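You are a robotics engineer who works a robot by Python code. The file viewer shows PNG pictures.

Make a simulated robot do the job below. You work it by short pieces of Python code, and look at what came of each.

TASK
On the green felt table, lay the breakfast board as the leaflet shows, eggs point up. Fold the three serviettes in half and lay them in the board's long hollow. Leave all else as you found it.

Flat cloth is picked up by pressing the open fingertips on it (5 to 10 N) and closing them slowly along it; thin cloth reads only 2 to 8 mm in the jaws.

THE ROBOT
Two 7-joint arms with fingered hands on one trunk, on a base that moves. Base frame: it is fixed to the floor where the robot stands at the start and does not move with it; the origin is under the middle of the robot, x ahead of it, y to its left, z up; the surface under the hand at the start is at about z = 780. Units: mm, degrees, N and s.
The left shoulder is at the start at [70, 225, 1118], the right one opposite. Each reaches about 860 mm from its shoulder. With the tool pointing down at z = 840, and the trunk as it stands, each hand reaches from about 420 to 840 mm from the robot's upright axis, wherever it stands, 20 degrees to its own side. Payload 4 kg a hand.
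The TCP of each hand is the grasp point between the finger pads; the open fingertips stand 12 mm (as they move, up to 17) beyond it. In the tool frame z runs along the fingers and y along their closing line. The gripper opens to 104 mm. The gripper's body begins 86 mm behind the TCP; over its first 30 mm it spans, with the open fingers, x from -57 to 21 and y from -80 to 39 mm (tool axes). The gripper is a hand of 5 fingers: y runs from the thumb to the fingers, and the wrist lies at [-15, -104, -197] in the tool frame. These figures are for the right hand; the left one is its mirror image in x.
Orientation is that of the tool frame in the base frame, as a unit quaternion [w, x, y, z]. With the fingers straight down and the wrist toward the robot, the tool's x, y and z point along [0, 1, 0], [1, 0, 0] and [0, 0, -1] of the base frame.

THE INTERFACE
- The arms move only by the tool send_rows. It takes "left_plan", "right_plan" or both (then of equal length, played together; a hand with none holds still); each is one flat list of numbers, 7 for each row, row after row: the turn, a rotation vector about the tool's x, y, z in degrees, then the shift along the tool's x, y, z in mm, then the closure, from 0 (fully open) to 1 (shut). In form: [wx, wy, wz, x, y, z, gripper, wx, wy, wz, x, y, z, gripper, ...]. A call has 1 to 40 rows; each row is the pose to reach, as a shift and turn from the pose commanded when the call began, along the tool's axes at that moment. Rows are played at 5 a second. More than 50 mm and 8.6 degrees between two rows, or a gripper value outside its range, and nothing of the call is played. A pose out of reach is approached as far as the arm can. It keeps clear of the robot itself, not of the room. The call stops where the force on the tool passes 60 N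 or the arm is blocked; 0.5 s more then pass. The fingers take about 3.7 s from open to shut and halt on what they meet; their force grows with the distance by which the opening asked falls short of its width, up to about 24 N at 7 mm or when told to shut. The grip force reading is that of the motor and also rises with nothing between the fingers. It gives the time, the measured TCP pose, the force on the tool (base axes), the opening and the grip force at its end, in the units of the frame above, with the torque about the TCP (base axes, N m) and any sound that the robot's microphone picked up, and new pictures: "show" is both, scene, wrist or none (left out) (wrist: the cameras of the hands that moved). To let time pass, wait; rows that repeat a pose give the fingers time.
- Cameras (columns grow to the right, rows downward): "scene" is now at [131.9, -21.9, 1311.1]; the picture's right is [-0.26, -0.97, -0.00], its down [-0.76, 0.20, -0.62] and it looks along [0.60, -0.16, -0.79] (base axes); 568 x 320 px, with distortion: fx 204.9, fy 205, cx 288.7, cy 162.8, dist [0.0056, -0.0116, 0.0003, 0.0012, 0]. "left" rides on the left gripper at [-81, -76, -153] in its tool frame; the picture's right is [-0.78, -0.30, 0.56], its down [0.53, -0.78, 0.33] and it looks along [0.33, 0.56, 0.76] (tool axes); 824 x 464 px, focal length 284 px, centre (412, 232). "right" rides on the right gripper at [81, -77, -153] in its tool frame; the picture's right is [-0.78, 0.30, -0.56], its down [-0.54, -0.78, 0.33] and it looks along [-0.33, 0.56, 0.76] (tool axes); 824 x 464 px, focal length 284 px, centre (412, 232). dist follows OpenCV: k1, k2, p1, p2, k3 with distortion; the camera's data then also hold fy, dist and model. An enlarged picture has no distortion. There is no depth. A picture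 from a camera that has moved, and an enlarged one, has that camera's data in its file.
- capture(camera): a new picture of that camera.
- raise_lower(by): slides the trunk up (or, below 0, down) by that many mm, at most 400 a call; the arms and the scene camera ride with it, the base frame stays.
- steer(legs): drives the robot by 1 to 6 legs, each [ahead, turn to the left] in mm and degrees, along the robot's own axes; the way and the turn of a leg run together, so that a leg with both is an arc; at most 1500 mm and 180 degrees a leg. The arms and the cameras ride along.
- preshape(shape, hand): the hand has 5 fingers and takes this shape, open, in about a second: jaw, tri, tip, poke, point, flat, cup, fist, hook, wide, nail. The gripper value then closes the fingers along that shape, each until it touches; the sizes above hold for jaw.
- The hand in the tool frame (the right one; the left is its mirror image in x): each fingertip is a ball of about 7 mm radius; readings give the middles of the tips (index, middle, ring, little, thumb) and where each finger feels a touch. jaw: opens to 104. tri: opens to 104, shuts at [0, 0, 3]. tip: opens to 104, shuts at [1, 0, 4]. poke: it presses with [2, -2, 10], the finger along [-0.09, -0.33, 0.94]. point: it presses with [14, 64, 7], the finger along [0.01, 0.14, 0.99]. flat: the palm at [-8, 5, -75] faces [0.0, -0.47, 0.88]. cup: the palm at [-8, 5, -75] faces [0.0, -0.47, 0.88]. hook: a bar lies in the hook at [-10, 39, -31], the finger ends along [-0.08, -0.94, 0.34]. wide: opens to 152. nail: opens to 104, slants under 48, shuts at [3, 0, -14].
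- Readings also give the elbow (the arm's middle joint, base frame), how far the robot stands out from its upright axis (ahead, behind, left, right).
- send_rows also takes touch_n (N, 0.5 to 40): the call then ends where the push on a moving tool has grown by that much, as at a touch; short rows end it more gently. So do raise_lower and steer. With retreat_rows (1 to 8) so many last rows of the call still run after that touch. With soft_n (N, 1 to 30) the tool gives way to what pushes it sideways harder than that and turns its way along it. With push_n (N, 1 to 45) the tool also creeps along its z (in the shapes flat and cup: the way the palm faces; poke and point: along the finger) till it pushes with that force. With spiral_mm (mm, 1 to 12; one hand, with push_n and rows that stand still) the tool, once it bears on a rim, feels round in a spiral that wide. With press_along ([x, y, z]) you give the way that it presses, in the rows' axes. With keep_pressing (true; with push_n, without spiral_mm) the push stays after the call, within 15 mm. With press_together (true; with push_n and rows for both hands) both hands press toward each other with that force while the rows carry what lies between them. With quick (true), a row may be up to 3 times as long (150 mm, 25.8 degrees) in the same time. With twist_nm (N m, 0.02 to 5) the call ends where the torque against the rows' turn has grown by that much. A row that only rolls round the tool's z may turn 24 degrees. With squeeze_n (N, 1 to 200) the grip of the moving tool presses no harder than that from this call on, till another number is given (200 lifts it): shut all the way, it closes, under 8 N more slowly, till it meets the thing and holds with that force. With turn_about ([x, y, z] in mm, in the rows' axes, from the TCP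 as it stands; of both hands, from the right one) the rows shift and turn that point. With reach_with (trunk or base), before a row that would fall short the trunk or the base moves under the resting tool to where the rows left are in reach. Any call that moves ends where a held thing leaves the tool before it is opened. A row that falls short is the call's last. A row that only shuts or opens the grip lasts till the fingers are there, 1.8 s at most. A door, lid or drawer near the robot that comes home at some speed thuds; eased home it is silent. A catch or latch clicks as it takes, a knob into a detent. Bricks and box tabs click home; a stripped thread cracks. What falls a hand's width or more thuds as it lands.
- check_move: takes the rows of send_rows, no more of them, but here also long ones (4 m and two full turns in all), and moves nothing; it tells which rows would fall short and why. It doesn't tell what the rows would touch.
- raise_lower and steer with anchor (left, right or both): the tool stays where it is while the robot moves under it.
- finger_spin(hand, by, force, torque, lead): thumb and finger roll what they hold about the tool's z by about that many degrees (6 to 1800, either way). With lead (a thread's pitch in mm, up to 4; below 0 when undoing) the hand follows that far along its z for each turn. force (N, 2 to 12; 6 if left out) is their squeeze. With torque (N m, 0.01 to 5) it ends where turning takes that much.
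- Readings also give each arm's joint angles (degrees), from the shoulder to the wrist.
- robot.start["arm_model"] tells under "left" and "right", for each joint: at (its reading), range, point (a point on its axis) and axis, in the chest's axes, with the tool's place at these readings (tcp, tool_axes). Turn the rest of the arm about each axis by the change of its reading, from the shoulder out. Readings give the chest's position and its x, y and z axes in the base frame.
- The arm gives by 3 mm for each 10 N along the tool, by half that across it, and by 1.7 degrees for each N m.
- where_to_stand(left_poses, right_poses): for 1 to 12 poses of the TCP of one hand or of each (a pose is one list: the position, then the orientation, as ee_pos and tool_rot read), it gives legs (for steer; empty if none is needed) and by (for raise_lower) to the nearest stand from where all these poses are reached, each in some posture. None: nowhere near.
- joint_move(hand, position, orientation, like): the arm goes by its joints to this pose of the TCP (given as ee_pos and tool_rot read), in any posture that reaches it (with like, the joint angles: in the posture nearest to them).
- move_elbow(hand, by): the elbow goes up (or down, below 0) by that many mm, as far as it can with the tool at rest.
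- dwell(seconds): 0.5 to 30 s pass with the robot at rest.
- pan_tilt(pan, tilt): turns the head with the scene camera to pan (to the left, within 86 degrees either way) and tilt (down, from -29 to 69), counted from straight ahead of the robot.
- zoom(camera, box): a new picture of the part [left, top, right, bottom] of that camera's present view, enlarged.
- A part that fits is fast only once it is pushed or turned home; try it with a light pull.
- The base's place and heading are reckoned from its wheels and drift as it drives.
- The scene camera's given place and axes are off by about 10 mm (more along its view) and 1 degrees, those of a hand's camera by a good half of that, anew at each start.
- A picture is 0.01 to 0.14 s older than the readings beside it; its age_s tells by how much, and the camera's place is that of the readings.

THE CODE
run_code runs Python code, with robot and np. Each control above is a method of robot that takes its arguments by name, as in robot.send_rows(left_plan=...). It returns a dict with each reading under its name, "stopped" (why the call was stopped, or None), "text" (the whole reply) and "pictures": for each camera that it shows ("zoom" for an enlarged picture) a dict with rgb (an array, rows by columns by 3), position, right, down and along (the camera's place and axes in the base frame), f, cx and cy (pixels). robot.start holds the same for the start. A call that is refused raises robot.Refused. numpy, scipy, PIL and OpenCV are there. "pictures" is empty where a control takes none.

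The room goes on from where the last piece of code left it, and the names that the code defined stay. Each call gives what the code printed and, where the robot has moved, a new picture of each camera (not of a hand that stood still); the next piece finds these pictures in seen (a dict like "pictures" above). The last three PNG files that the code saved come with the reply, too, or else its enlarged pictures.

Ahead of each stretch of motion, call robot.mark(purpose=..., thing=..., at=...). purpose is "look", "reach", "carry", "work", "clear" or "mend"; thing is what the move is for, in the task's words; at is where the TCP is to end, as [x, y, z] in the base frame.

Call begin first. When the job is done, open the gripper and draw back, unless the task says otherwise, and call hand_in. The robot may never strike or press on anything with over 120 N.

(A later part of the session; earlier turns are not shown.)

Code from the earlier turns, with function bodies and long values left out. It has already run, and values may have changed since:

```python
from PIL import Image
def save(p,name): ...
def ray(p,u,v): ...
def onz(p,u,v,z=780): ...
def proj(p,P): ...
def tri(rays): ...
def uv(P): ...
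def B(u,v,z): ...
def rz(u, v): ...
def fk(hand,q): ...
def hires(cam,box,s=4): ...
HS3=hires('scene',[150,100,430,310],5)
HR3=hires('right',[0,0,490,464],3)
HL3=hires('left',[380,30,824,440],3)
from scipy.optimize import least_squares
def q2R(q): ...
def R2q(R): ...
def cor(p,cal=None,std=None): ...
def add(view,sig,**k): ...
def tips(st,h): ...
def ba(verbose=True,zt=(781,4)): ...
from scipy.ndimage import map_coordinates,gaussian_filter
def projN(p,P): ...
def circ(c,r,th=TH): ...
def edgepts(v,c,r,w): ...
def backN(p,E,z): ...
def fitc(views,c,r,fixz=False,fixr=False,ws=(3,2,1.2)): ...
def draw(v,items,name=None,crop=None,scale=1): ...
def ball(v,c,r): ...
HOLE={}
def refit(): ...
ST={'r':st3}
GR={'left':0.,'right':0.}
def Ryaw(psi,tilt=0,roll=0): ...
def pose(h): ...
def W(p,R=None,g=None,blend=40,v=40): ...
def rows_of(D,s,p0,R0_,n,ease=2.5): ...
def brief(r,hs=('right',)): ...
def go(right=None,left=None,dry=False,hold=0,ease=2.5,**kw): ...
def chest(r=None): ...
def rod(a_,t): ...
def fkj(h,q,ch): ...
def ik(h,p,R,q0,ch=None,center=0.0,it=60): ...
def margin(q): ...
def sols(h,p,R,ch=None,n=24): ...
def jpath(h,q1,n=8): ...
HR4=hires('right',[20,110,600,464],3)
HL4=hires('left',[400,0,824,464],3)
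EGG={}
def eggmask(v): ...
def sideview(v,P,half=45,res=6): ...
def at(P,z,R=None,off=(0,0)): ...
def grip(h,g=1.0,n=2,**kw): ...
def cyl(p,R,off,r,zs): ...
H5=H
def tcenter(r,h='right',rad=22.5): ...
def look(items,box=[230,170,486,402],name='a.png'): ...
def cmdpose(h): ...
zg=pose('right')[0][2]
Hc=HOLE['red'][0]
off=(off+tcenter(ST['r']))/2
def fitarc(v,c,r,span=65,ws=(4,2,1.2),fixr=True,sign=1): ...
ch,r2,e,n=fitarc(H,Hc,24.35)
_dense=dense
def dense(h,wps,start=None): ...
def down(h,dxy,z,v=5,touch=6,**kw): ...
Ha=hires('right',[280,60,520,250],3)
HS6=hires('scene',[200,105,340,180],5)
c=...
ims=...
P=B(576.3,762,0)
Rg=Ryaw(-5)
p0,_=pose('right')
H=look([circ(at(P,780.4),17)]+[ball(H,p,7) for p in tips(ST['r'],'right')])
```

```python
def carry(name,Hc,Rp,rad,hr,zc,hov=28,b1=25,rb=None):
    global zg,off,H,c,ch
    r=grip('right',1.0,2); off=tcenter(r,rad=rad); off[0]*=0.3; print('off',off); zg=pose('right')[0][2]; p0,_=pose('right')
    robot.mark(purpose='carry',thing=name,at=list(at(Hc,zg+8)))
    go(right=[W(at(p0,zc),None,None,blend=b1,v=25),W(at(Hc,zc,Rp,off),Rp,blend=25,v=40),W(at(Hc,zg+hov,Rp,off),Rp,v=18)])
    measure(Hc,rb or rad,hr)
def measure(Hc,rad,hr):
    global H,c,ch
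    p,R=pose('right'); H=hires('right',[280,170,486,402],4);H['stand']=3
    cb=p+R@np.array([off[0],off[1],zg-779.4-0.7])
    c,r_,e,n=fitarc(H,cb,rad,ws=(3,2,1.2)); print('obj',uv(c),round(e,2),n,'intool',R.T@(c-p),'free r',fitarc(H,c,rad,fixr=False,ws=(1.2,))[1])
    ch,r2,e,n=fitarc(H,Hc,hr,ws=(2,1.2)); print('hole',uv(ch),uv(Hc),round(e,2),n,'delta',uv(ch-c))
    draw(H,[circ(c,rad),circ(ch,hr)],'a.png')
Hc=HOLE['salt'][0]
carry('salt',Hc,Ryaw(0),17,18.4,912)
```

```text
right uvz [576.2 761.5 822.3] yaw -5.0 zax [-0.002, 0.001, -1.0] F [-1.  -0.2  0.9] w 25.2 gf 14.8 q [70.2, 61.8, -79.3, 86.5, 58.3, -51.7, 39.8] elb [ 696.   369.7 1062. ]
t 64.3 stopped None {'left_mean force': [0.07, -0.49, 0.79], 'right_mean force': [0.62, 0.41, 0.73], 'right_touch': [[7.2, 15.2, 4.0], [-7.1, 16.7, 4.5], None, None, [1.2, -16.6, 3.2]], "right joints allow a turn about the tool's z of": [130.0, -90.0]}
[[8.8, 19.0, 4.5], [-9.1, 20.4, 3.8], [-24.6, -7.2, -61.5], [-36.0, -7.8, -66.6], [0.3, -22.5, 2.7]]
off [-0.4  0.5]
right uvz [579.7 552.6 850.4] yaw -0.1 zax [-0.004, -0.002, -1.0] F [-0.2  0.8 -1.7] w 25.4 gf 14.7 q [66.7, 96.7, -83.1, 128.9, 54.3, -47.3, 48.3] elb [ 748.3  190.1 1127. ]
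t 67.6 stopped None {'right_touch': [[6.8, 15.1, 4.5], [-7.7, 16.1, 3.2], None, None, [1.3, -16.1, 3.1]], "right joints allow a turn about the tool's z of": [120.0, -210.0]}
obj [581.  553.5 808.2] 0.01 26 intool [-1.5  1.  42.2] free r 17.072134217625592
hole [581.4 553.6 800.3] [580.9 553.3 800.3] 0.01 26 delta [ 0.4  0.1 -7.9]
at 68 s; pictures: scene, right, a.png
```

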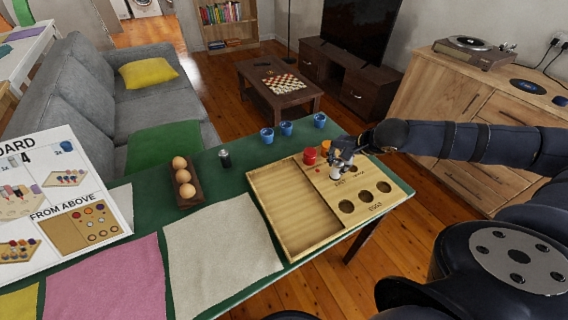

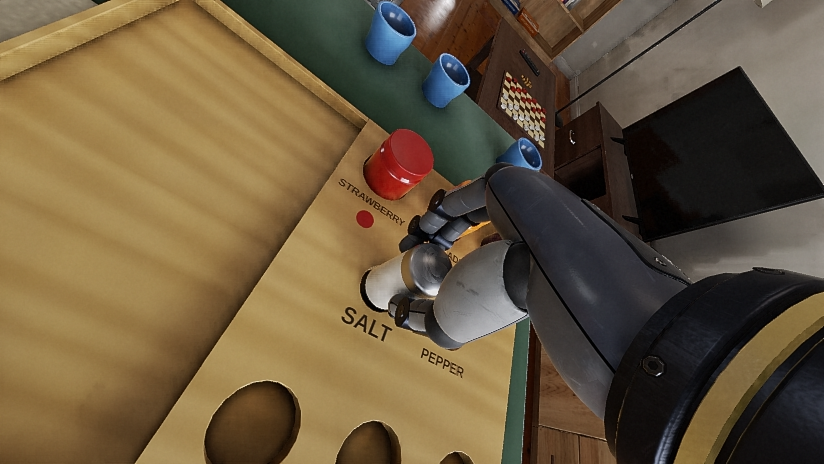

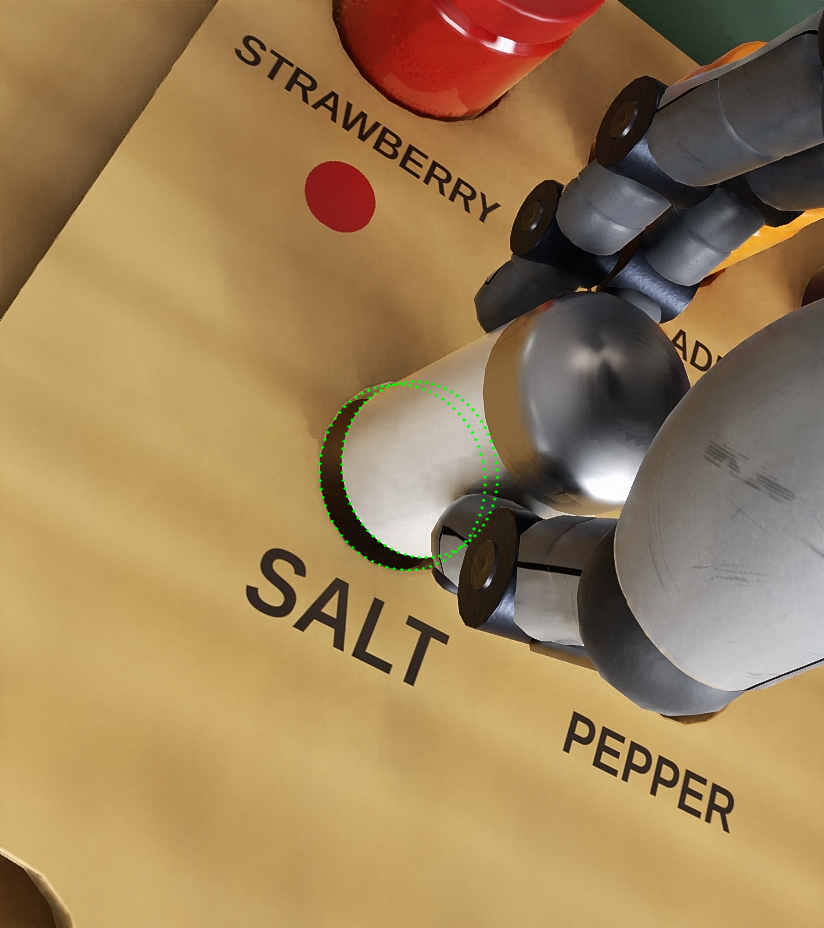

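```python
def seat():
    r=down('right',ch-c,zg+5.8); z=pose('right')[0][2]; print('above floor',z-zg-8)
    if z>zg+10: raise RuntimeError('not seated')
def release_to(name,g,nxt,P,Rg,zt,g2,zc=905,off=(0,0.5)):
    p0,_=pose('right')
    robot.mark(purpose='clear',thing=name,at=list(at(p0,zc)))
    grip('right',g,1)
    robot.mark(purpose='reach',thing=nxt,at=list(at(P,zt)))
    go(right=[W(at(p0,zc),None,None,blend=28,v=25),W(at(P,zc,Rg,off),Rg,g2,blend=32,v=42),W(at(P,zt,Rg,off),Rg,v=18)])
seat()
P=B(289.6,786.3,0)
release_to('salt',0.46,'pepper',P,Ryaw(5),822,0.46)
H=look([circ(at(P,780.4),17)]+[ball(H,p,7) for p in tips(ST['r'],'right')])
```

```text
right uvz [580.1 553.2 829.8] yaw -0.1 zax [-0.003, 0.002, -1.0] F [1.2 1.4 2.1] w 25.5 gf 15.2 q [64.6, 95.4, -85.2, 127.5, 49.7, -44.5, 51.2] elb [ 748.7  196.5 1124. ]
t 69.0 stopped None {'right_touch': [[7.0, 14.8, 4.3], [-8.0, 14.7, 3.7], None, None, [0.2, -16.9, 2.6]], "right joints allow a turn about the tool's z of": [120.0, -210.0]}
above floor -0.5
right uvz [580.1 553.5 829.8] yaw -0.1 zax [-0.004, -0.002, -1.0] F [ 1.3  2.  -1.8] w 56.6 gf 0.1 q [64.6, 95.4, -85.1, 127.6, 49.9, -44.7, 51.1] elb [ 748.7  196.5 1124. ]
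t 71.6 stopped None {'left_mean force': [1.59, -1.8, 2.61], 'right_mean force': [1.56, -1.92, -1.53], "right joints allow a turn about the tool's z of": [120.0, -210.0]}
[[9.1, 34.9, 4.6], [-9.1, 34.4, 3.9], [-25.1, -6.0, -56.5], [-36.3, -8.0, -62.6], [-0.1, -35.6, 3.4]]
right uvz [290.1 786.6 821.4] yaw 4.9 zax [0.003, 0.0, -1.0] F [ 1.1  0.2 -1.2] w 56.6 gf 0.1 q [71.8, 28.8, -79.8, 83.6, 44.0, -66.7, 56.1] elb [ 554.6  488.2 1027. ]
t 75.7 stopped None {"right joints allow a turn about the tool's z of": [100.0, -100.0]}
at 76 s; pictures: scene, right, a.png
```

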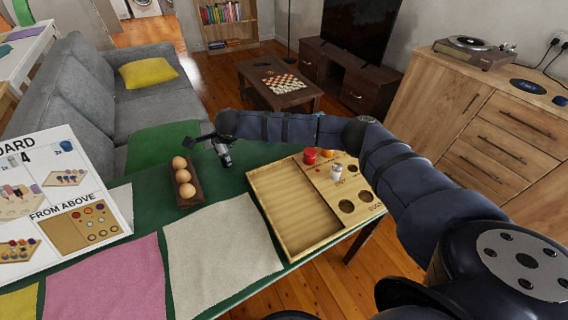

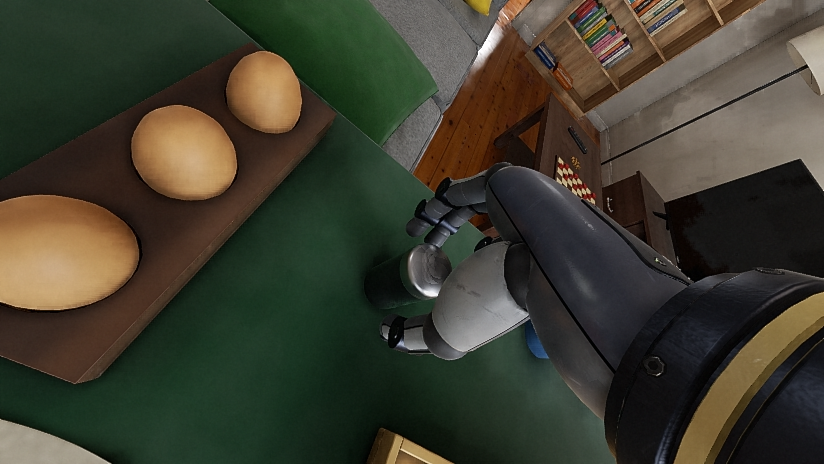

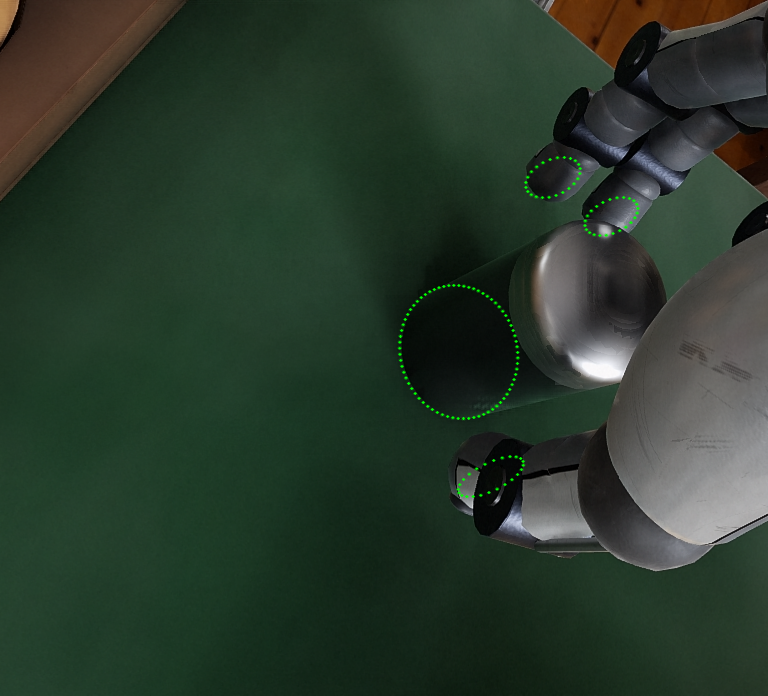

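```python
Hc=HOLE['pep'][0]
carry('pepper',Hc,Ryaw(5),17,18.4,915,b1=40)
```

```text
right uvz [290.1 786.8 821. ] yaw 4.9 zax [0.004, 0.002, -1.0] F [ 0.7 -0.2 -1.5] w 25.6 gf 14.3 q [71.8, 28.8, -79.8, 83.5, 43.9, -66.6, 56.1] elb [ 554.6  488.2 1027. ]
t 77.8 stopped None {'left_mean force': [-0.56, 0.14, -0.12], 'right_mean force': [-0.45, -0.64, -1.34], 'right_touch': [[7.1, 15.0, 3.7], [-7.7, 15.6, 4.1], None, None, [0.8, -16.3, 3.2]], "right joints allow a turn about the tool's z of": [100.0, -100.0]}
[[9.2, 18.6, 3.6], [-8.3, 19.2, 3.8], [-25.2, -6.9, -61.1], [-36.2, -8.3, -66.9], [-0.3, -22.6, 3.7]]
off [-0.3  0.2]
right uvz [656.5 552.3 848.7] yaw 4.9 zax [0.0, -0.003, -1.0] F [0.1 1.3 0.5] w 24.4 gf 15.2 q [66.0, 102.2, -83.4, 116.9, 75.2, -37.1, 18.6] elb [ 745.6  161.5 1140. ]
t 82.1 stopped None {'right_touch': [[7.3, 15.7, 3.6], [-5.5, 15.8, 4.2], None, None, [1.0, -16.3, 2.7]], "right joints allow a turn about the tool's z of": [140.0, -180.0]}
obj [657.  552.7 807.8] 0.01 26 intool [-0.5  0.5 40.9] free r 16.954663718401974
hole [656.3 552.2 800.3] [655.9 552.1 800.3] 0.09 26 delta [-0.6 -0.5 -7.5]
at 82 s; pictures: scene, right, a.png
```

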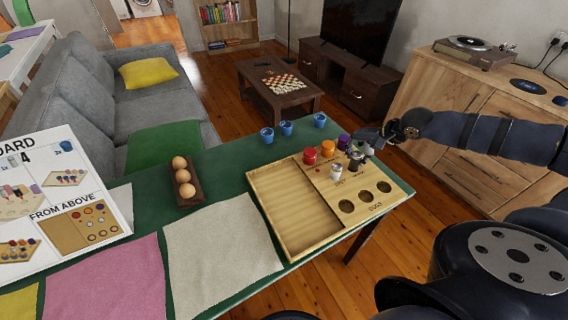

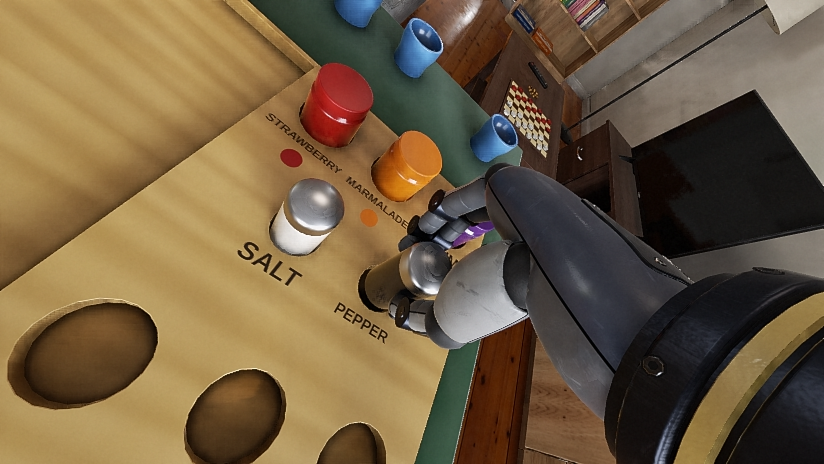

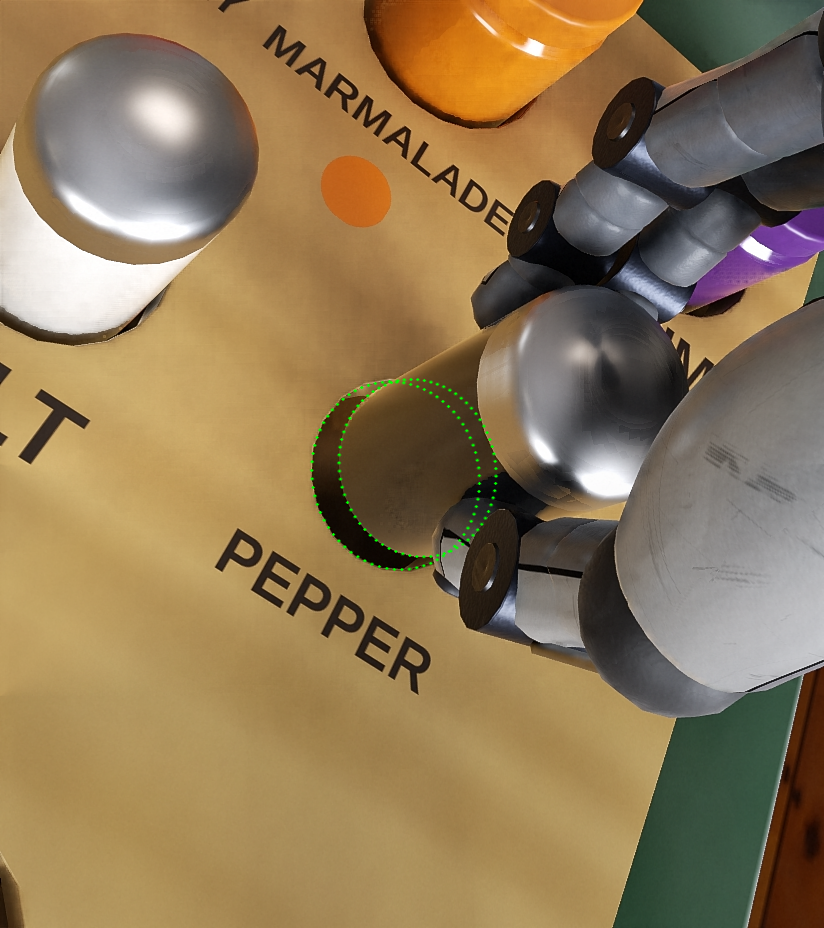

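```python
seat()
P=B(705.7,822.5,0)
release_to('pepper',0.46,'egg cup',P,Ryaw(-5),818,0.3)
H=look([circ(at(P,780.4),22),circ(at(P,823),25)])
q0=ST['r']['right_joint angles']
for n in ('e3','e2','e1'):
    for y in (0,20,40,60,80):
        out=[]
        for z in (826,915):
            q,e,Pj=ik('right',at(HOLE[n][0],z),Ryaw(y),[65,100,-84,125,60,-40,30],center=10); out.append((q.round().tolist(),round(e,1)))
        print(n,y,out)
```

```text
right uvz [654.9 551.6 828.7] yaw 4.9 zax [0.0, 0.0, -1.0] F [2.  1.  1.5] w 24.4 gf 15.1 q [64.3, 101.1, -85.6, 116.3, 71.4, -33.6, 21.4] elb [ 746.2  166.8 1138. ]
t 83.5 stopped None {'right_touch': [[7.2, 15.4, 4.0], [-7.8, 14.7, 4.3], None, None, [1.5, -17.9, 2.9]], "right joints allow a turn about the tool's z of": [150.0, 0.0]}
above floor -0.2999999999999545
right uvz [654.9 551.7 826.4] yaw 4.9 zax [0.0, -0.003, -1.0] F [ 0.5  1.  -0.3] w 56.3 gf 0.1 q [64.2, 100.9, -85.7, 116.2, 71.2, -33.6, 21.5] elb [ 746.   167.8 1137. ]
t 85.2 stopped None {'left_mean force': [0.06, 0.24, 0.92], 'right_mean force': [0.6, -0.99, 0.51], "right joints allow a turn about the tool's z of": [150.0, 0.0]}
[[8.8, 34.9, 4.4], [-8.0, 35.2, 4.0], [-25.4, -6.9, -55.9], [-36.8, -8.4, -62.6], [0.1, -35.6, 3.3]]
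right uvz [704.8 822.6 818.3] yaw -4.7 zax [-0.004, 0.001, -1.0] F [ 1.3 -0.7 -0.3] w 73.8 gf 0.0 q [70.0, 51.9, -70.0, 46.8, 79.5, -47.5, -1.4] elb [ 661.8  412.3 1049. ]
t 88.8 stopped None {"right joints allow a turn about the tool's z of": [80.0, -20.0]}
e3 0 [([45.0, 120.0, -84.0, 124.0, 71.0, -14.0, 23.0], 0.0), ([70.0, 126.0, -81.0, 127.0, 93.0, -40.0, 3.0], 0.0)]
e3 20 [([69.0, 118.0, -97.0, 117.0, 112.0, -30.0, -38.0], 0.0), ([81.0, 123.0, -86.0, 119.0, 110.0, -50.0, -30.0], 0.0)]
e3 40 [([80.0, 115.0, -102.0, 109.0, 122.0, -47.0, -64.0], 0.0), ([87.0, 118.0, -89.0, 112.0, 120.0, -63.0, -53.0], 0.0)]
e3 60 [([80.0, 109.0, -100.0, 102.0, 129.0, -60.0, -84.0], 0.0), ([85.0, 112.0, -88.0, 104.0, 126.0, -74.0, -73.0], 0.0)]
e3 80 [([72.0, 103.0, -93.0, 96.0, 131.0, -71.0, -100.0], 0.0), ([77.0, 106.0, -82.0, 98.0, 130.0, -84.0, -90.0], 0.0)]
e2 0 [([50.0, 117.0, -86.0, 137.0, 41.0, -26.0, 54.0], 0.0), ([67.0, 125.0, -78.0, 140.0, 77.0, -41.0, 26.0], 0.0)]
e2 20 [([45.0, 117.0, -82.0, 130.0, 89.0, -16.0, -7.0], 0.0), ([72.0, 123.0, -81.0, 133.0, 101.0, -42.0, -12.0], 0.0)]
e2 40 [([66.0, 114.0, -94.0, 123.0, 115.0, -34.0, -50.0], 0.0), ([80.0, 118.0, -85.0, 126.0, 115.0, -54.0, -41.0], 0.0)]
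e2 60 [([71.0, 109.0, -95.0, 116.0, 124.0, -49.0, -72.0], 0.0), ([81.0, 113.0, -85.0, 118.0, 124.0, -65.0, -62.0], 0.0)]
e2 80 [([68.0, 103.0, -90.0, 110.0, 128.0, -62.0, -89.0], 0.0), ([77.0, 106.0, -81.0, 112.0, 128.0, -76.0, -79.0], 0.0)]
e1 0 [([48.0, 109.0, -84.0, 144.0, 27.0, -42.0, 72.0], 29.5), ([66.0, 118.0, -74.0, 144.0, 63.0, -50.0, 49.0], 62.9)]
e1 20 [([48.0, 111.0, -82.0, 141.0, 49.0, -25.0, 35.0], 0.0), ([65.0, 118.0, -74.0, 144.0, 84.0, -41.0, 13.0], 6.9)]
e1 40 [([48.0, 110.0, -80.0, 134.0, 93.0, -24.0, -22.0], 0.0), ([70.0, 116.0, -77.0, 138.0, 105.0, -45.0, -23.0], 0.0)]
e1 60 [([59.0, 106.0, -85.0, 128.0, 114.0, -38.0, -56.0], 0.0), ([74.0, 110.0, -79.0, 131.0, 118.0, -56.0, -48.0], 0.0)]
e1 80 [([60.0, 100.0, -83.0, 122.0, 121.0, -53.0, -76.0], 0.0), ([73.0, 104.0, -77.0, 124.0, 125.0, -67.0, -66.0], 0.0)]
at 89 s; pictures: scene, right, a.png
```

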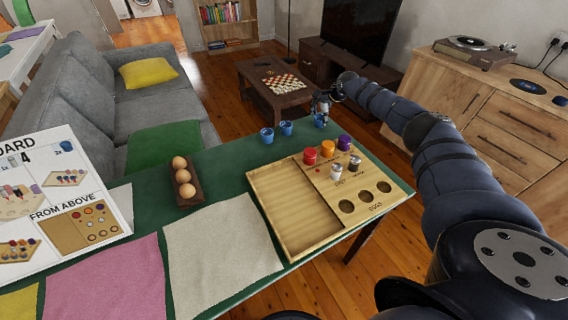

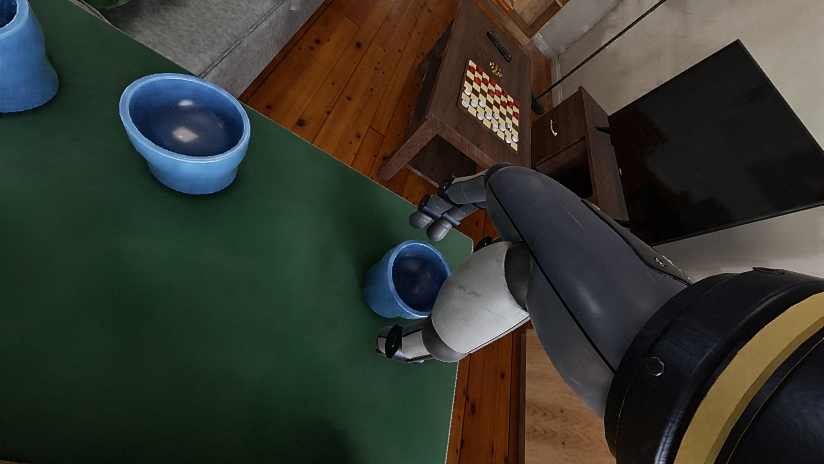

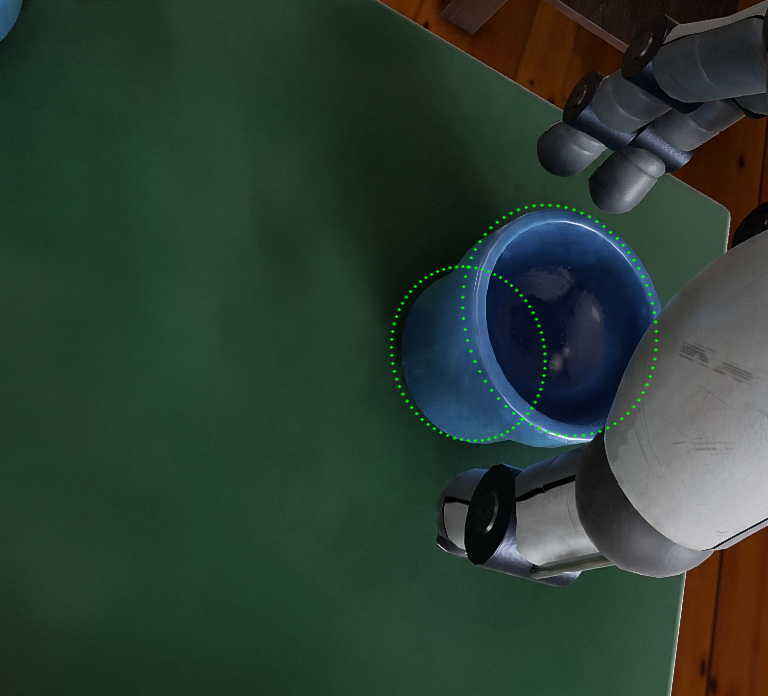

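```python
def centre(P,rad,z=780.4,want=(0,0.5)):
    Hh=hires('right',[280,170,486,402],4);Hh['stand']=3
    c0,r_,e,n=fitarc(Hh,at(P,z),rad,ws=(4,2,1.2)); p,R=pose('right'); d=R.T@(c0-p); print('object',uv(c0),e,n,'in tool',d)
    d=d[:2]-want
    if np.linalg.norm(d)>6: raise RuntimeError('far off')
    if np.linalg.norm(d)>1.8:
        r=robot.send_rows(show='none',right_plan=[0,0,0,float(d[0]),float(d[1]),0,GR['right']+0.03]); ST['r']=r; GR['right']+=0.03
centre(P,22)
Hc=HOLE['e3'][0]
carry('egg cup',Hc,Ryaw(30),25,23.35,908,rb=22)
```

```text
object [708.3 822.6 780.4] 0.00377586758352777 26 in tool [-3.7  0.3 37.9]
right uvz [708.1 822.1 818. ] yaw -4.6 zax [-0.003, -0.0, -1.0] F [-0.2 -0.3 -1.6] w 40.8 gf 14.7 q [69.9, 51.9, -69.8, 46.2, 79.9, -47.5, -2.2] elb [ 661.8  412.3 1049. ]
t 91.7 stopped None {'left_mean force': [-0.27, -0.61, 1.83], 'right_mean force': [-0.1, 0.3, -1.44], 'right_touch': [[7.2, 21.1, 4.4], [-8.0, 21.9, 4.1], None, None, [0.5, -26.8, 2.7]], "right joints allow a turn about the tool's z of": [80.0, -20.0]}
[[9.3, 25.8, 3.3], [-9.3, 26.2, 3.7], [-25.3, -6.3, -61.9], [-36.1, -7.2, -67.3], [0.7, -31.9, 3.1]]
off [-0.6 -2.1]
right uvz [689.3 447.3 844.2] yaw 30.0 zax [0.002, -0.001, -1.0] F [ 0.8 -0.5 -0.2] w 40.0 gf 15.1 q [72.0, 117.4, -94.3, 114.3, 119.2, -39.6, -50.8] elb [ 722.5   77.6 1158. ]
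t 95.8 stopped None {'right_touch': [[7.0, 20.9, 4.5], [-7.9, 21.6, 4.0], None, None, [-0.1, -27.1, 2.6]], "right joints allow a turn about the tool's z of": [20.0, -160.0]}
obj [690.7 446.1 806.3] 0.02 26 intool [-0.6 -1.6 37.9] free r 22.10332441096791
hole [691.4 445.4 800.3] [691.5 445.6 800.3] 0.08 26 delta [ 0.6 -0.7 -6. ]
at 96 s; pictures: scene, right, a.png
```

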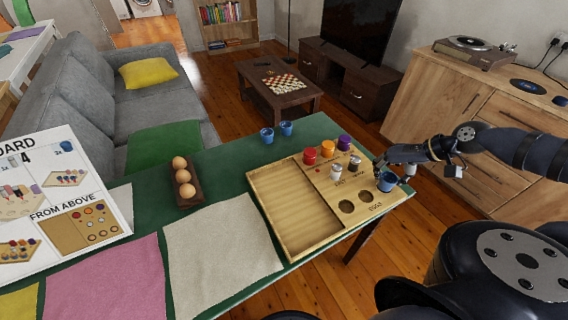

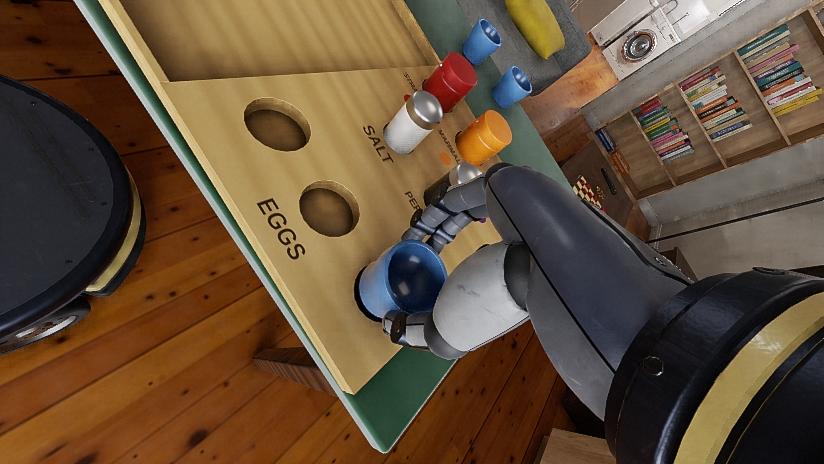

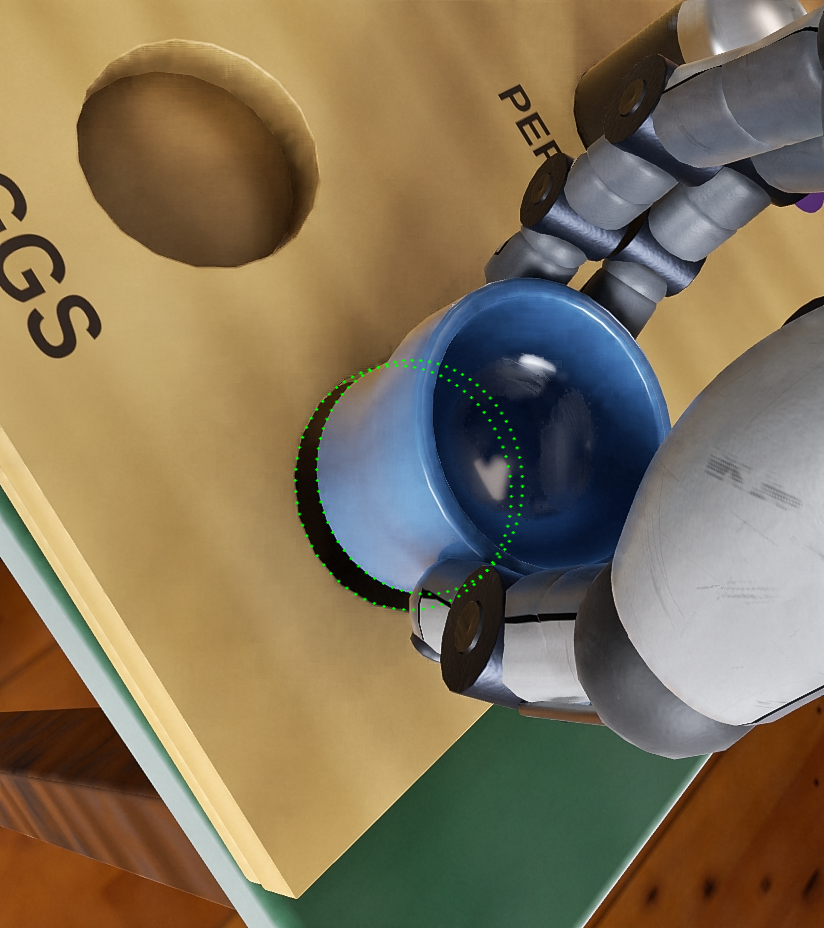

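```python
seat()
P=B(559,843.6,0)
release_to('egg cup',0.32,'egg cup',P,Ryaw(5),818,0.3,zc=895)
H=look([circ(at(P,780.4),22),circ(at(P,823),25)])
```

```text
right uvz [690.2 447.  825.5] yaw 30.0 zax [0.003, 0.001, -1.0] F [ 0.5 -0.3  3.6] w 39.6 gf 15.2 q [72.2, 116.0, -97.8, 113.1, 119.8, -36.7, -53.0] elb [ 725.1   83.5 1154. ]
t 97.2 stopped None {'right_touch': [[6.6, 20.6, 4.3], [-8.0, 21.3, 3.7], None, None, [0.2, -27.5, 3.2]], "right joints allow a turn about the tool's z of": [20.0, -160.0]}
above floor -0.5
right uvz [690.2 447.  825.4] yaw 30.0 zax [0.002, -0.001, -1.0] F [ 0.3 -0.7 -1.2] w 72.7 gf 0.2 q [72.1, 116.1, -97.7, 113.2, 119.6, -36.8, -52.8] elb [ 725.1   83.5 1154. ]
t 99.1 stopped None {'left_mean force': [0.56, -1.28, 2.14], 'right_mean force': [-0.73, -0.08, -0.92], "right joints allow a turn about the tool's z of": [20.0, -160.0]}
[[9.2, 41.8, 4.1], [-8.4, 41.6, 3.6], [-25.2, -5.9, -58.8], [-37.4, -8.2, -62.9], [-0.5, -43.7, 3.5]]
right uvz [559.4 844.  819.6] yaw 5.0 zax [-0.001, 0.006, -1.0] F [ 1.8  0.4 -0.5] w 73.5 gf 0.1 q [70.3, 46.0, -72.1, 60.4, 69.5, -49.4, 11.6] elb [ 638.2  435.  1041. ]
t 103.3 stopped None {"right joints allow a turn about the tool's z of": [90.0, -40.0]}
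at 103 s; pictures: scene, right, a.png
```

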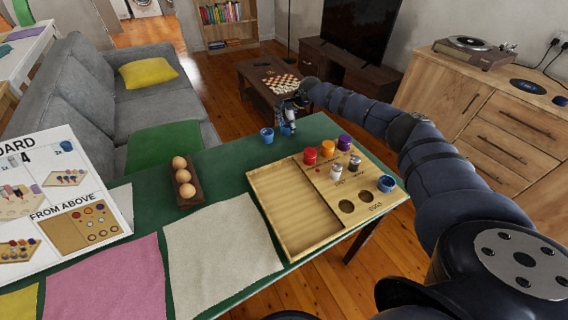

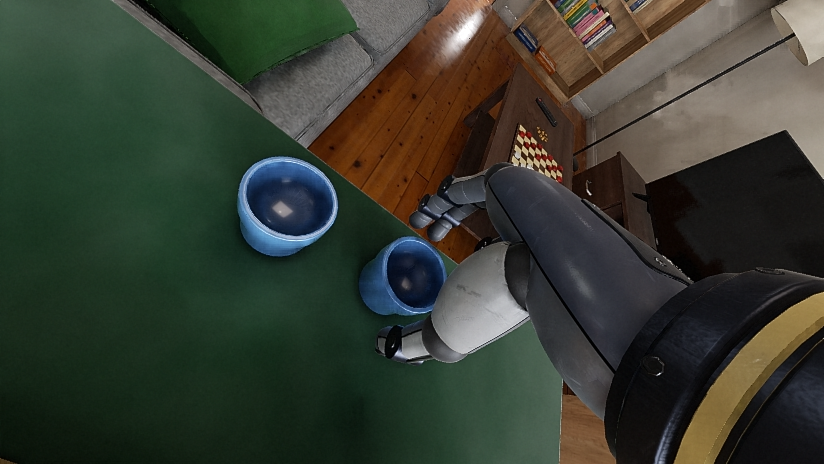

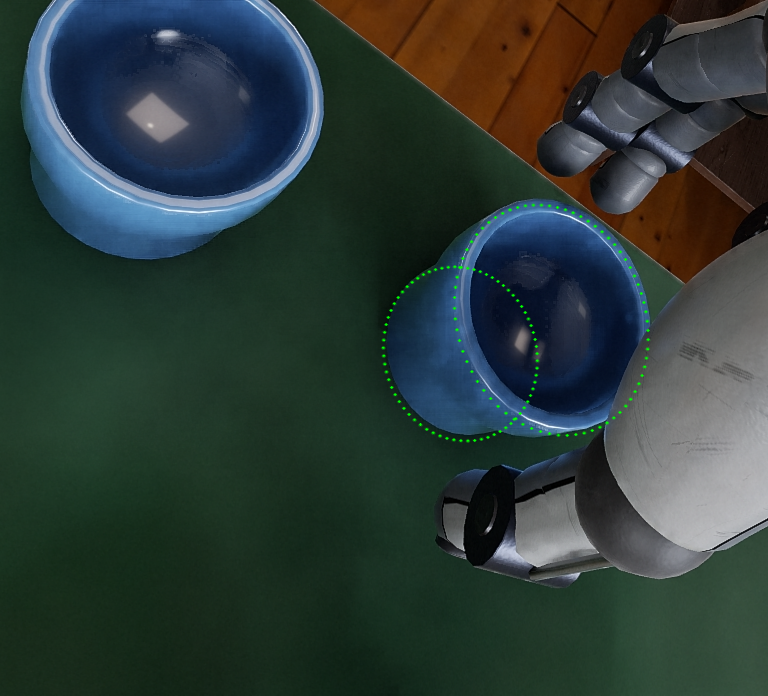

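```python
centre(P,22)
Hc=HOLE['e2'][0]
carry('egg cup',Hc,Ryaw(35),25,23.35,908,rb=22)
```

```text
object [559.  845.2 780.4] 0.002070294752897439 26 in tool [ 0.2  1.  39.2]
right uvz [559.8 843.8 819.5] yaw 4.9 zax [-0.001, 0.006, -1.0] F [ 1.5 -0.  -0.5] w 41.0 gf 15.0 q [70.3, 46.0, -72.1, 60.4, 69.5, -49.4, 11.6] elb [ 638.2  435.  1041. ]
t 105.6 stopped None {'left_mean force': [-1.45, -1.0, 0.89], 'right_mean force': [-0.13, -1.78, -0.52], 'right_touch': [[7.3, 21.7, 3.7], [-8.8, 21.8, 4.3], None, None, [-1.1, -27.8, 3.3]], "right joints allow a turn about the tool's z of": [90.0, -40.0]}
[[8.6, 25.8, 4.4], [-8.1, 25.4, 4.4], [-23.5, -6.5, -62.3], [-35.8, -7.0, -66.8], [0.0, -32.3, 2.6]]
off [-0.3 -2.2]
right uvz [615.5 448.6 847.9] yaw 35.2 zax [0.001, -0.003, -1.0] F [-0.1  1.5 -1.4] w 40.2 gf 14.7 q [66.9, 116.1, -90.3, 125.8, 110.5, -35.0, -40.0] elb [ 724.8   88.6 1168. ]
t 109.8 stopped None {'right_touch': [[8.3, 21.6, 3.5], [-7.6, 22.1, 3.6], None, None, [-0.2, -26.6, 2.8]], "right joints allow a turn about the tool's z of": [10.0, -180.0]}
obj [615.2 447.2 808.5] 0.0 26 intool [ 1.  -0.8 39.4] free r 21.90709592548016
hole [616.2 446.8 800.3] [616.5 446.8 800.3] 0.1 26 delta [ 1.  -0.4 -8.2]
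at 110 s; pictures: scene, right, a.png
```

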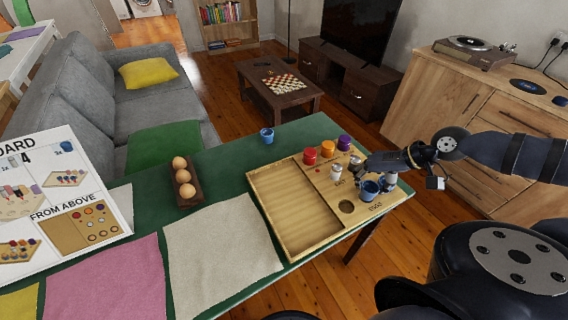

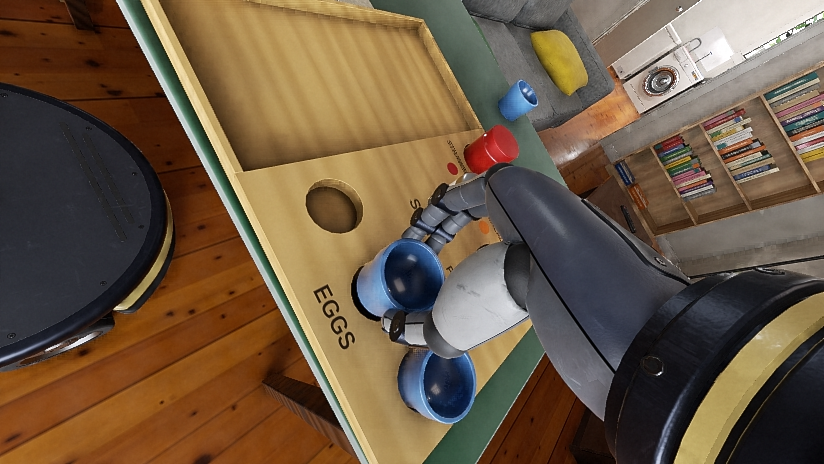

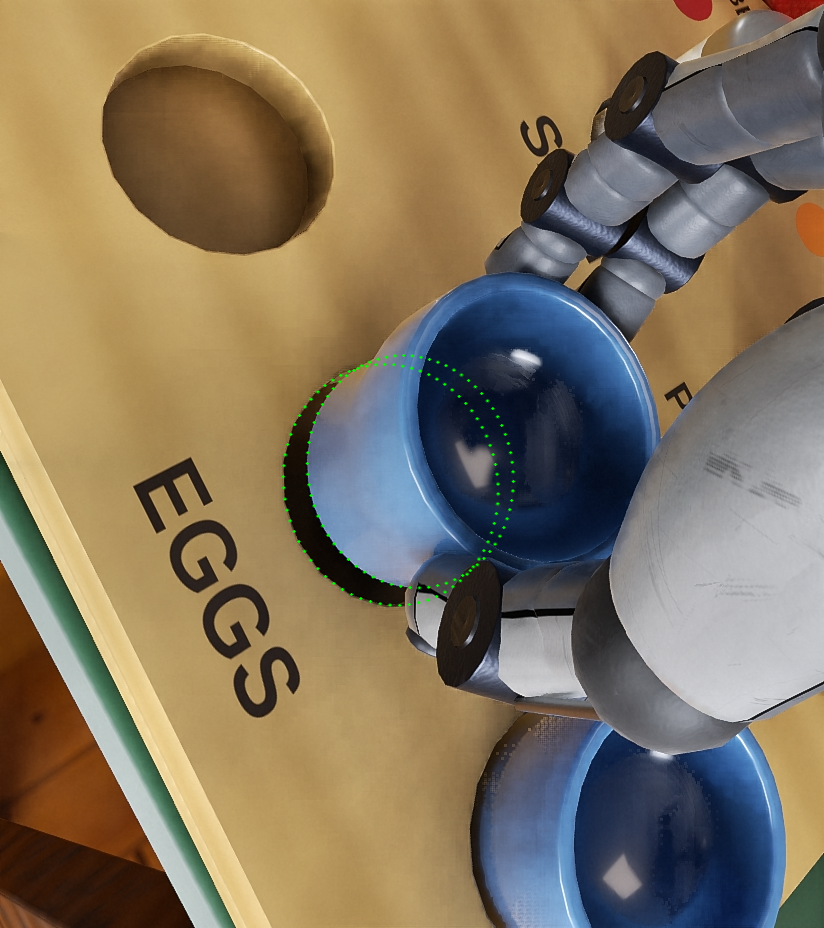

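```python
seat()
P=B(471.8,838,0)
release_to('egg cup',0.32,'egg cup',P,Ryaw(10),818,0.3,zc=895)
H=look([circ(at(P,780.4),22),circ(at(P,823),25)])
```

```text
right uvz [616.5 448.5 827. ] yaw 35.1 zax [0.001, 0.002, -1.0] F [ 0.2 -0.9  3.8] w 40.6 gf 15.4 q [66.1, 114.3, -93.7, 124.4, 109.8, -31.3, -41.6] elb [ 728.5   97.9 1165. ]
t 111.3 stopped None {'right_touch': [[6.8, 21.9, 3.8], [-7.8, 20.7, 4.6], None, None, [0.0, -27.2, 3.0]], "right joints allow a turn about the tool's z of": [10.0, -180.0]}
above floor -0.5
right uvz [616.5 448.6 827.1] yaw 35.1 zax [0.001, -0.003, -1.0] F [ 0.5 -0.1 -0.3] w 71.1 gf 0.2 q [66.0, 114.3, -93.5, 124.5, 109.7, -31.5, -41.4] elb [ 728.5   97.9 1165. ]
t 113.7 stopped None {'left_mean force': [0.23, -1.75, 0.06], 'right_mean force': [-0.12, -0.42, -0.05], "right joints allow a turn about the tool's z of": [10.0, -180.0]}
[[9.6, 41.6, 4.2], [-7.2, 42.7, 4.1], [-25.8, -8.0, -56.8], [-37.0, -7.4, -62.6], [-0.2, -43.7, 3.4]]
right uvz [472.1 838.1 818.2] yaw 9.9 zax [-0.002, 0.004, -1.0] F [ 0.9 -0.8 -0.2] w 72.2 gf 0.1 q [68.9, 41.7, -71.4, 67.9, 62.5, -52.2, 19.3] elb [ 619.   448.5 1031. ]
t 117.8 stopped None {"right joints allow a turn about the tool's z of": [100.0, -50.0]}
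at 118 s; pictures: scene, right, a.png
```

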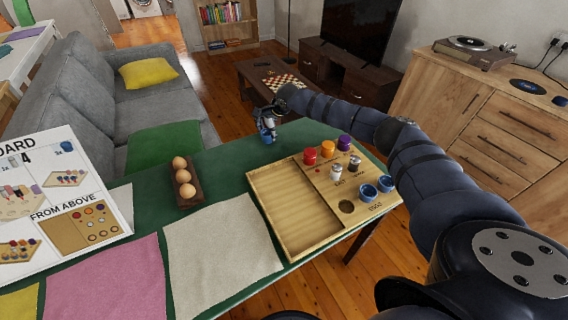

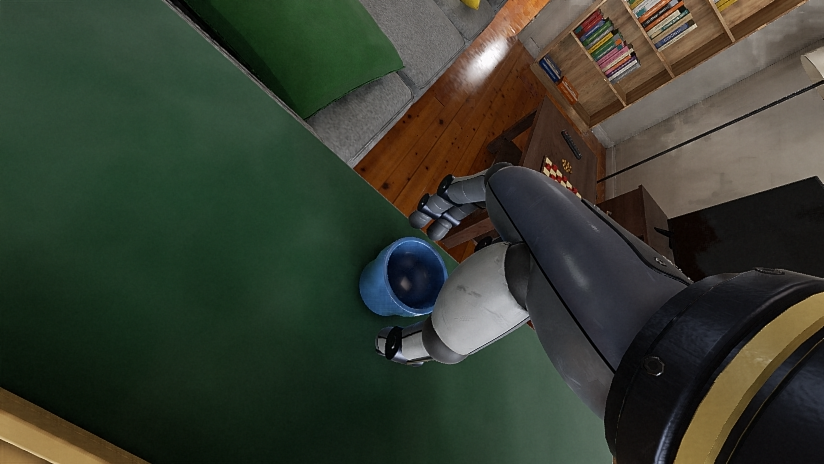

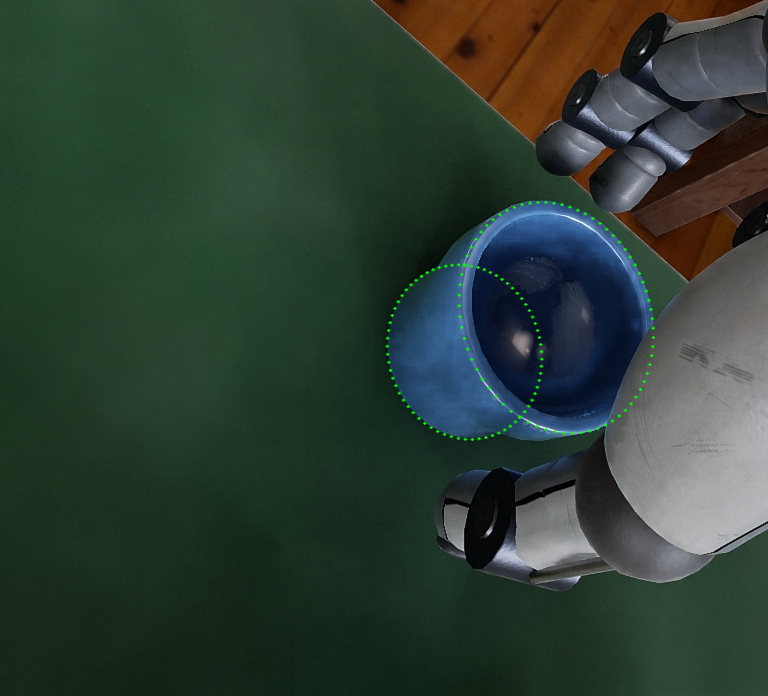

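```python
centre(P,22)
Hc=HOLE['e1'][0]
carry('egg cup',Hc,Ryaw(42),25,23.35,905,rb=22)
```

```text
object [471.8 838.3 780.4] 0.02155117527852113 26 in tool [ 0.2  0.1 37.8]
right uvz [472.3 838.1 818.1] yaw 9.8 zax [-0.002, 0.004, -1.0] F [ 1.  -1.1 -0.3] w 41.7 gf 14.8 q [68.9, 41.7, -71.4, 68.0, 62.5, -52.2, 19.3] elb [ 619.3  447.5 1031. ]
t 119.9 stopped None {'left_mean force': [-0.88, -1.52, -0.47], 'right_mean force': [-1.07, -0.73, -0.11], 'right_touch': [[7.8, 23.2, 3.8], [-7.0, 22.8, 3.9], None, None, [-0.2, -25.9, 2.4]], "right joints allow a turn about the tool's z of": [100.0, -50.0]}
[[8.4, 26.9, 3.8], [-8.8, 27.0, 4.2], [-24.9, -7.3, -61.8], [-36.2, -7.1, -66.7], [-1.0, -31.2, 3.8]]
off [ 0.3 -0.9]
right uvz [542.1 448.8 847.3] yaw 42.1 zax [-0.001, -0.004, -1.0] F [-0.2  1.5 -1.7] w 40.6 gf 15.5 q [59.9, 111.3, -83.7, 134.8, 99.3, -32.3, -27.2] elb [ 734.2  119.1 1169. ]
t 124.2 stopped None {'right_touch': [[9.3, 23.4, 4.2], [-5.6, 21.8, 4.8], None, None, [0.6, -26.0, 2.4]], "right joints allow a turn about the tool's z of": [10.0, -190.0]}
obj [541.3 448.  809.3] 0.01 26 intool [ 1. -0. 38.] free r 22.0194180204974
hole [541.1 448.1 800.3] [541.2 448.1 800.3] 0.08 26 delta [-0.3  0.1 -9. ]
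at 124 s; pictures: scene, right, a.png
```

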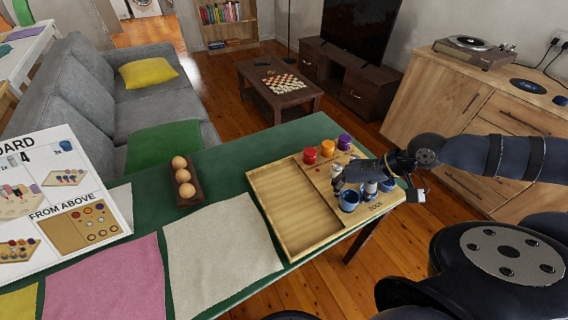

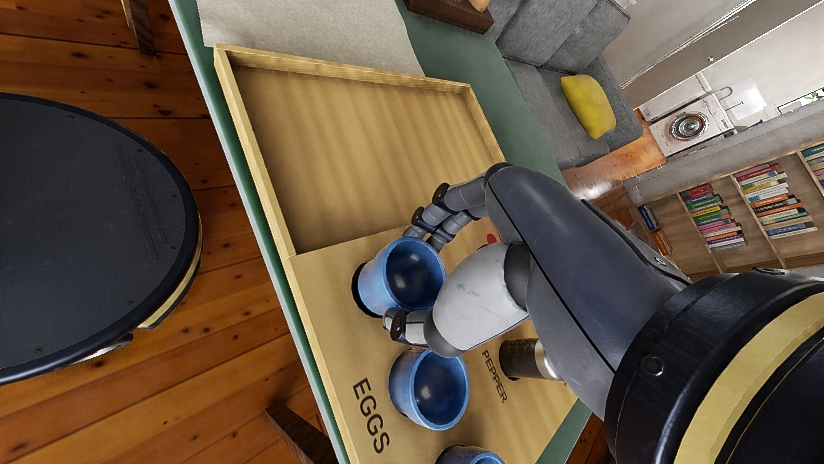

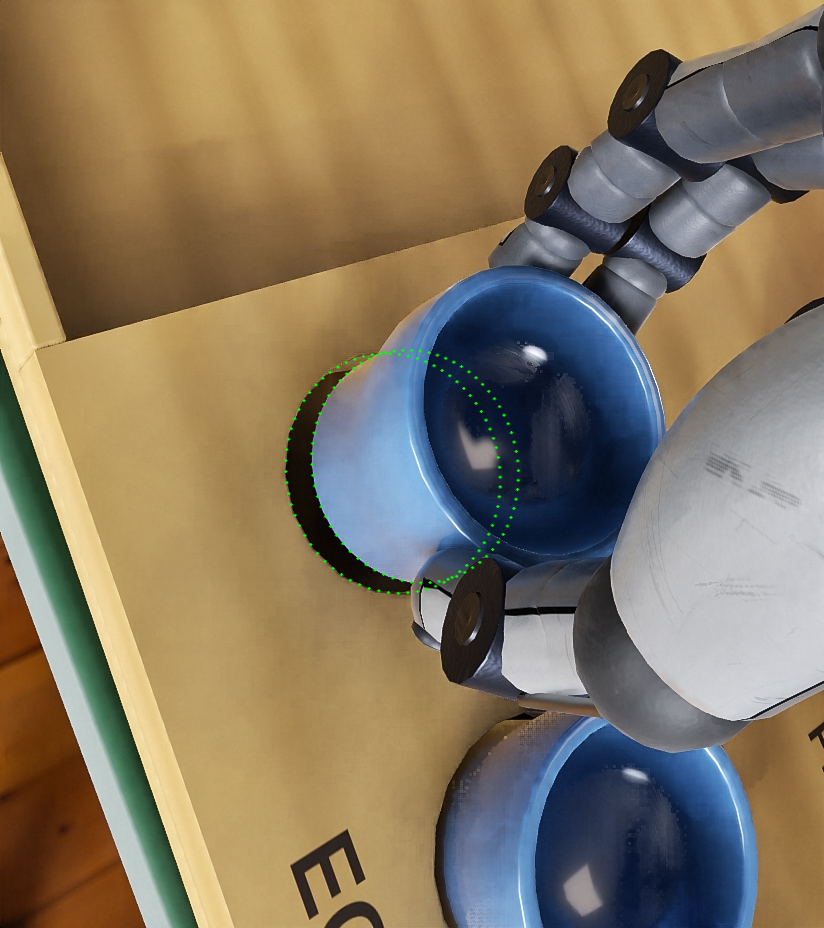

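```python
seat()
def egg_r(z,r,a,b,k):
    t=np.where(z>0,z/a,z/b); return r*np.sqrt(np.clip(1-t*t,0,1))*(1-k*np.clip(t,0,1)**2)
def egg_contour(v,P,R_=26):
    p=cor(v); d=P-p['position']; d/=np.linalg.norm(d); a=np.cross(d,[0,0,1.]);a/=np.linalg.norm(a); b=np.cross(d,a)
    im=v.setdefault('_sm',gaussian_filter(np.asarray(v['rgb']).astype(np.float32),(0.8,0.8,0)))
    rr=np.arange(16,R_+2,0.1); out=[]
    for th in np.radians(np.arange(0,360,8)):
        X=P+rr[:,None]*(np.cos(th)*a+np.sin(th)*b); Q=projN(p,X)
        if (Q<1).any() or (Q[:,0]>im.shape[1]-2).any() or (Q[:,1]>im.shape[0]-2).any(): continue
        I=map_coordinates(im[...,0],[Q[:,1],Q[:,0]],order=1); g=-np.gradient(gaussian_filter(I,2)); j=np.argmax(g)
        if g[j]>2: dd=X[j]-p['position']; out.append((p['position'],dd/np.linalg.norm(dd)))
    return out
def fitegg(views,P,zmin,shape=None):
    rays=sum([egg_contour(v,P) for v in views],[]); O=np.array([r[0] for r in rays]);D=np.array([r[1] for r in rays])
    t0=((P-O)*D).sum(1); ts=np.arange(-25,25,0.25); X=O[:,None]+(t0[:,None]+ts)[...,None]*D[:,None]
    def f(x):
        r,a,b=x[3:6] if shape is None else shape
        q=X-x[:3]; s=np.sqrt((q[...,0]**2+q[...,1]**2)/r**2+(q[...,2]/np.where(q[...,2]>0,a,b))**2); j=s.argmin(1); i=np.arange(len(j))
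        return (s[i,j]-1)*r,X[i,j,2]
    x=np.r_[P[:2],P[2]-4,21,32,24.]
    for it in range(3):
        m=f(x)[1]>zmin
        s=least_squares(lambda x:np.r_[f(x)[0][m],(x[5]-24)*0.3,(x[3]-21)*1e-3,(x[4]-32)*1e-3],x,loss='cauchy',f_scale=0.4); x=s.x
    return x,int(m.sum()),float(np.median(np.abs(s.fun)))
EF={}
for n in 'nmf':
    x,k,e=fitegg([HS3,HL4,HR4]+([HL3] if n!='n' else []),EGG[n],806); EF[n]=x; print(n,uv(x[:3]),x[3:],k,round(e,2),'top',x[2]+x[4])
```

```text
right uvz [541.6 449.2 826.1] yaw 42.1 zax [-0.002, -0.001, -1.0] F [-0.4  1.2  1. ] w 40.6 gf 14.8 q [57.8, 109.3, -86.3, 133.6, 96.0, -28.5, -26.5] elb [ 737.4  130.3 1165. ]
t 126.3 stopped stopped in row 5 (right hand): the force on the tool changed by as much as was asked; the commanded pose now lies on the row's line, as far along as the tool got {'right_touch': [[8.9, 23.1, 4.0], [-6.7, 22.4, 3.5], None, None, [-0.2, -25.8, 3.2]], "right joints allow a turn about the tool's z of": [0.0, -190.0], 'stopped in row 5 (right hand)': "the force on the tool changed by as much as was asked; the commanded pose now lies on the row's line, as far along as the tool got"}
above floor 0.0
n [151.3 710.  805.6] [21.3 36.2 24. ] 79 0.12 top 841.7883923328052
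m [150.6 771.7 806.7] [21.2 35.2 24. ] 108 0.12 top 841.925669390671
f [150.  833.7 806.4] [21.3 35.5 24. ] 109 0.15 top 841.9462910014604
at 126 s; pictures: scene, right
```

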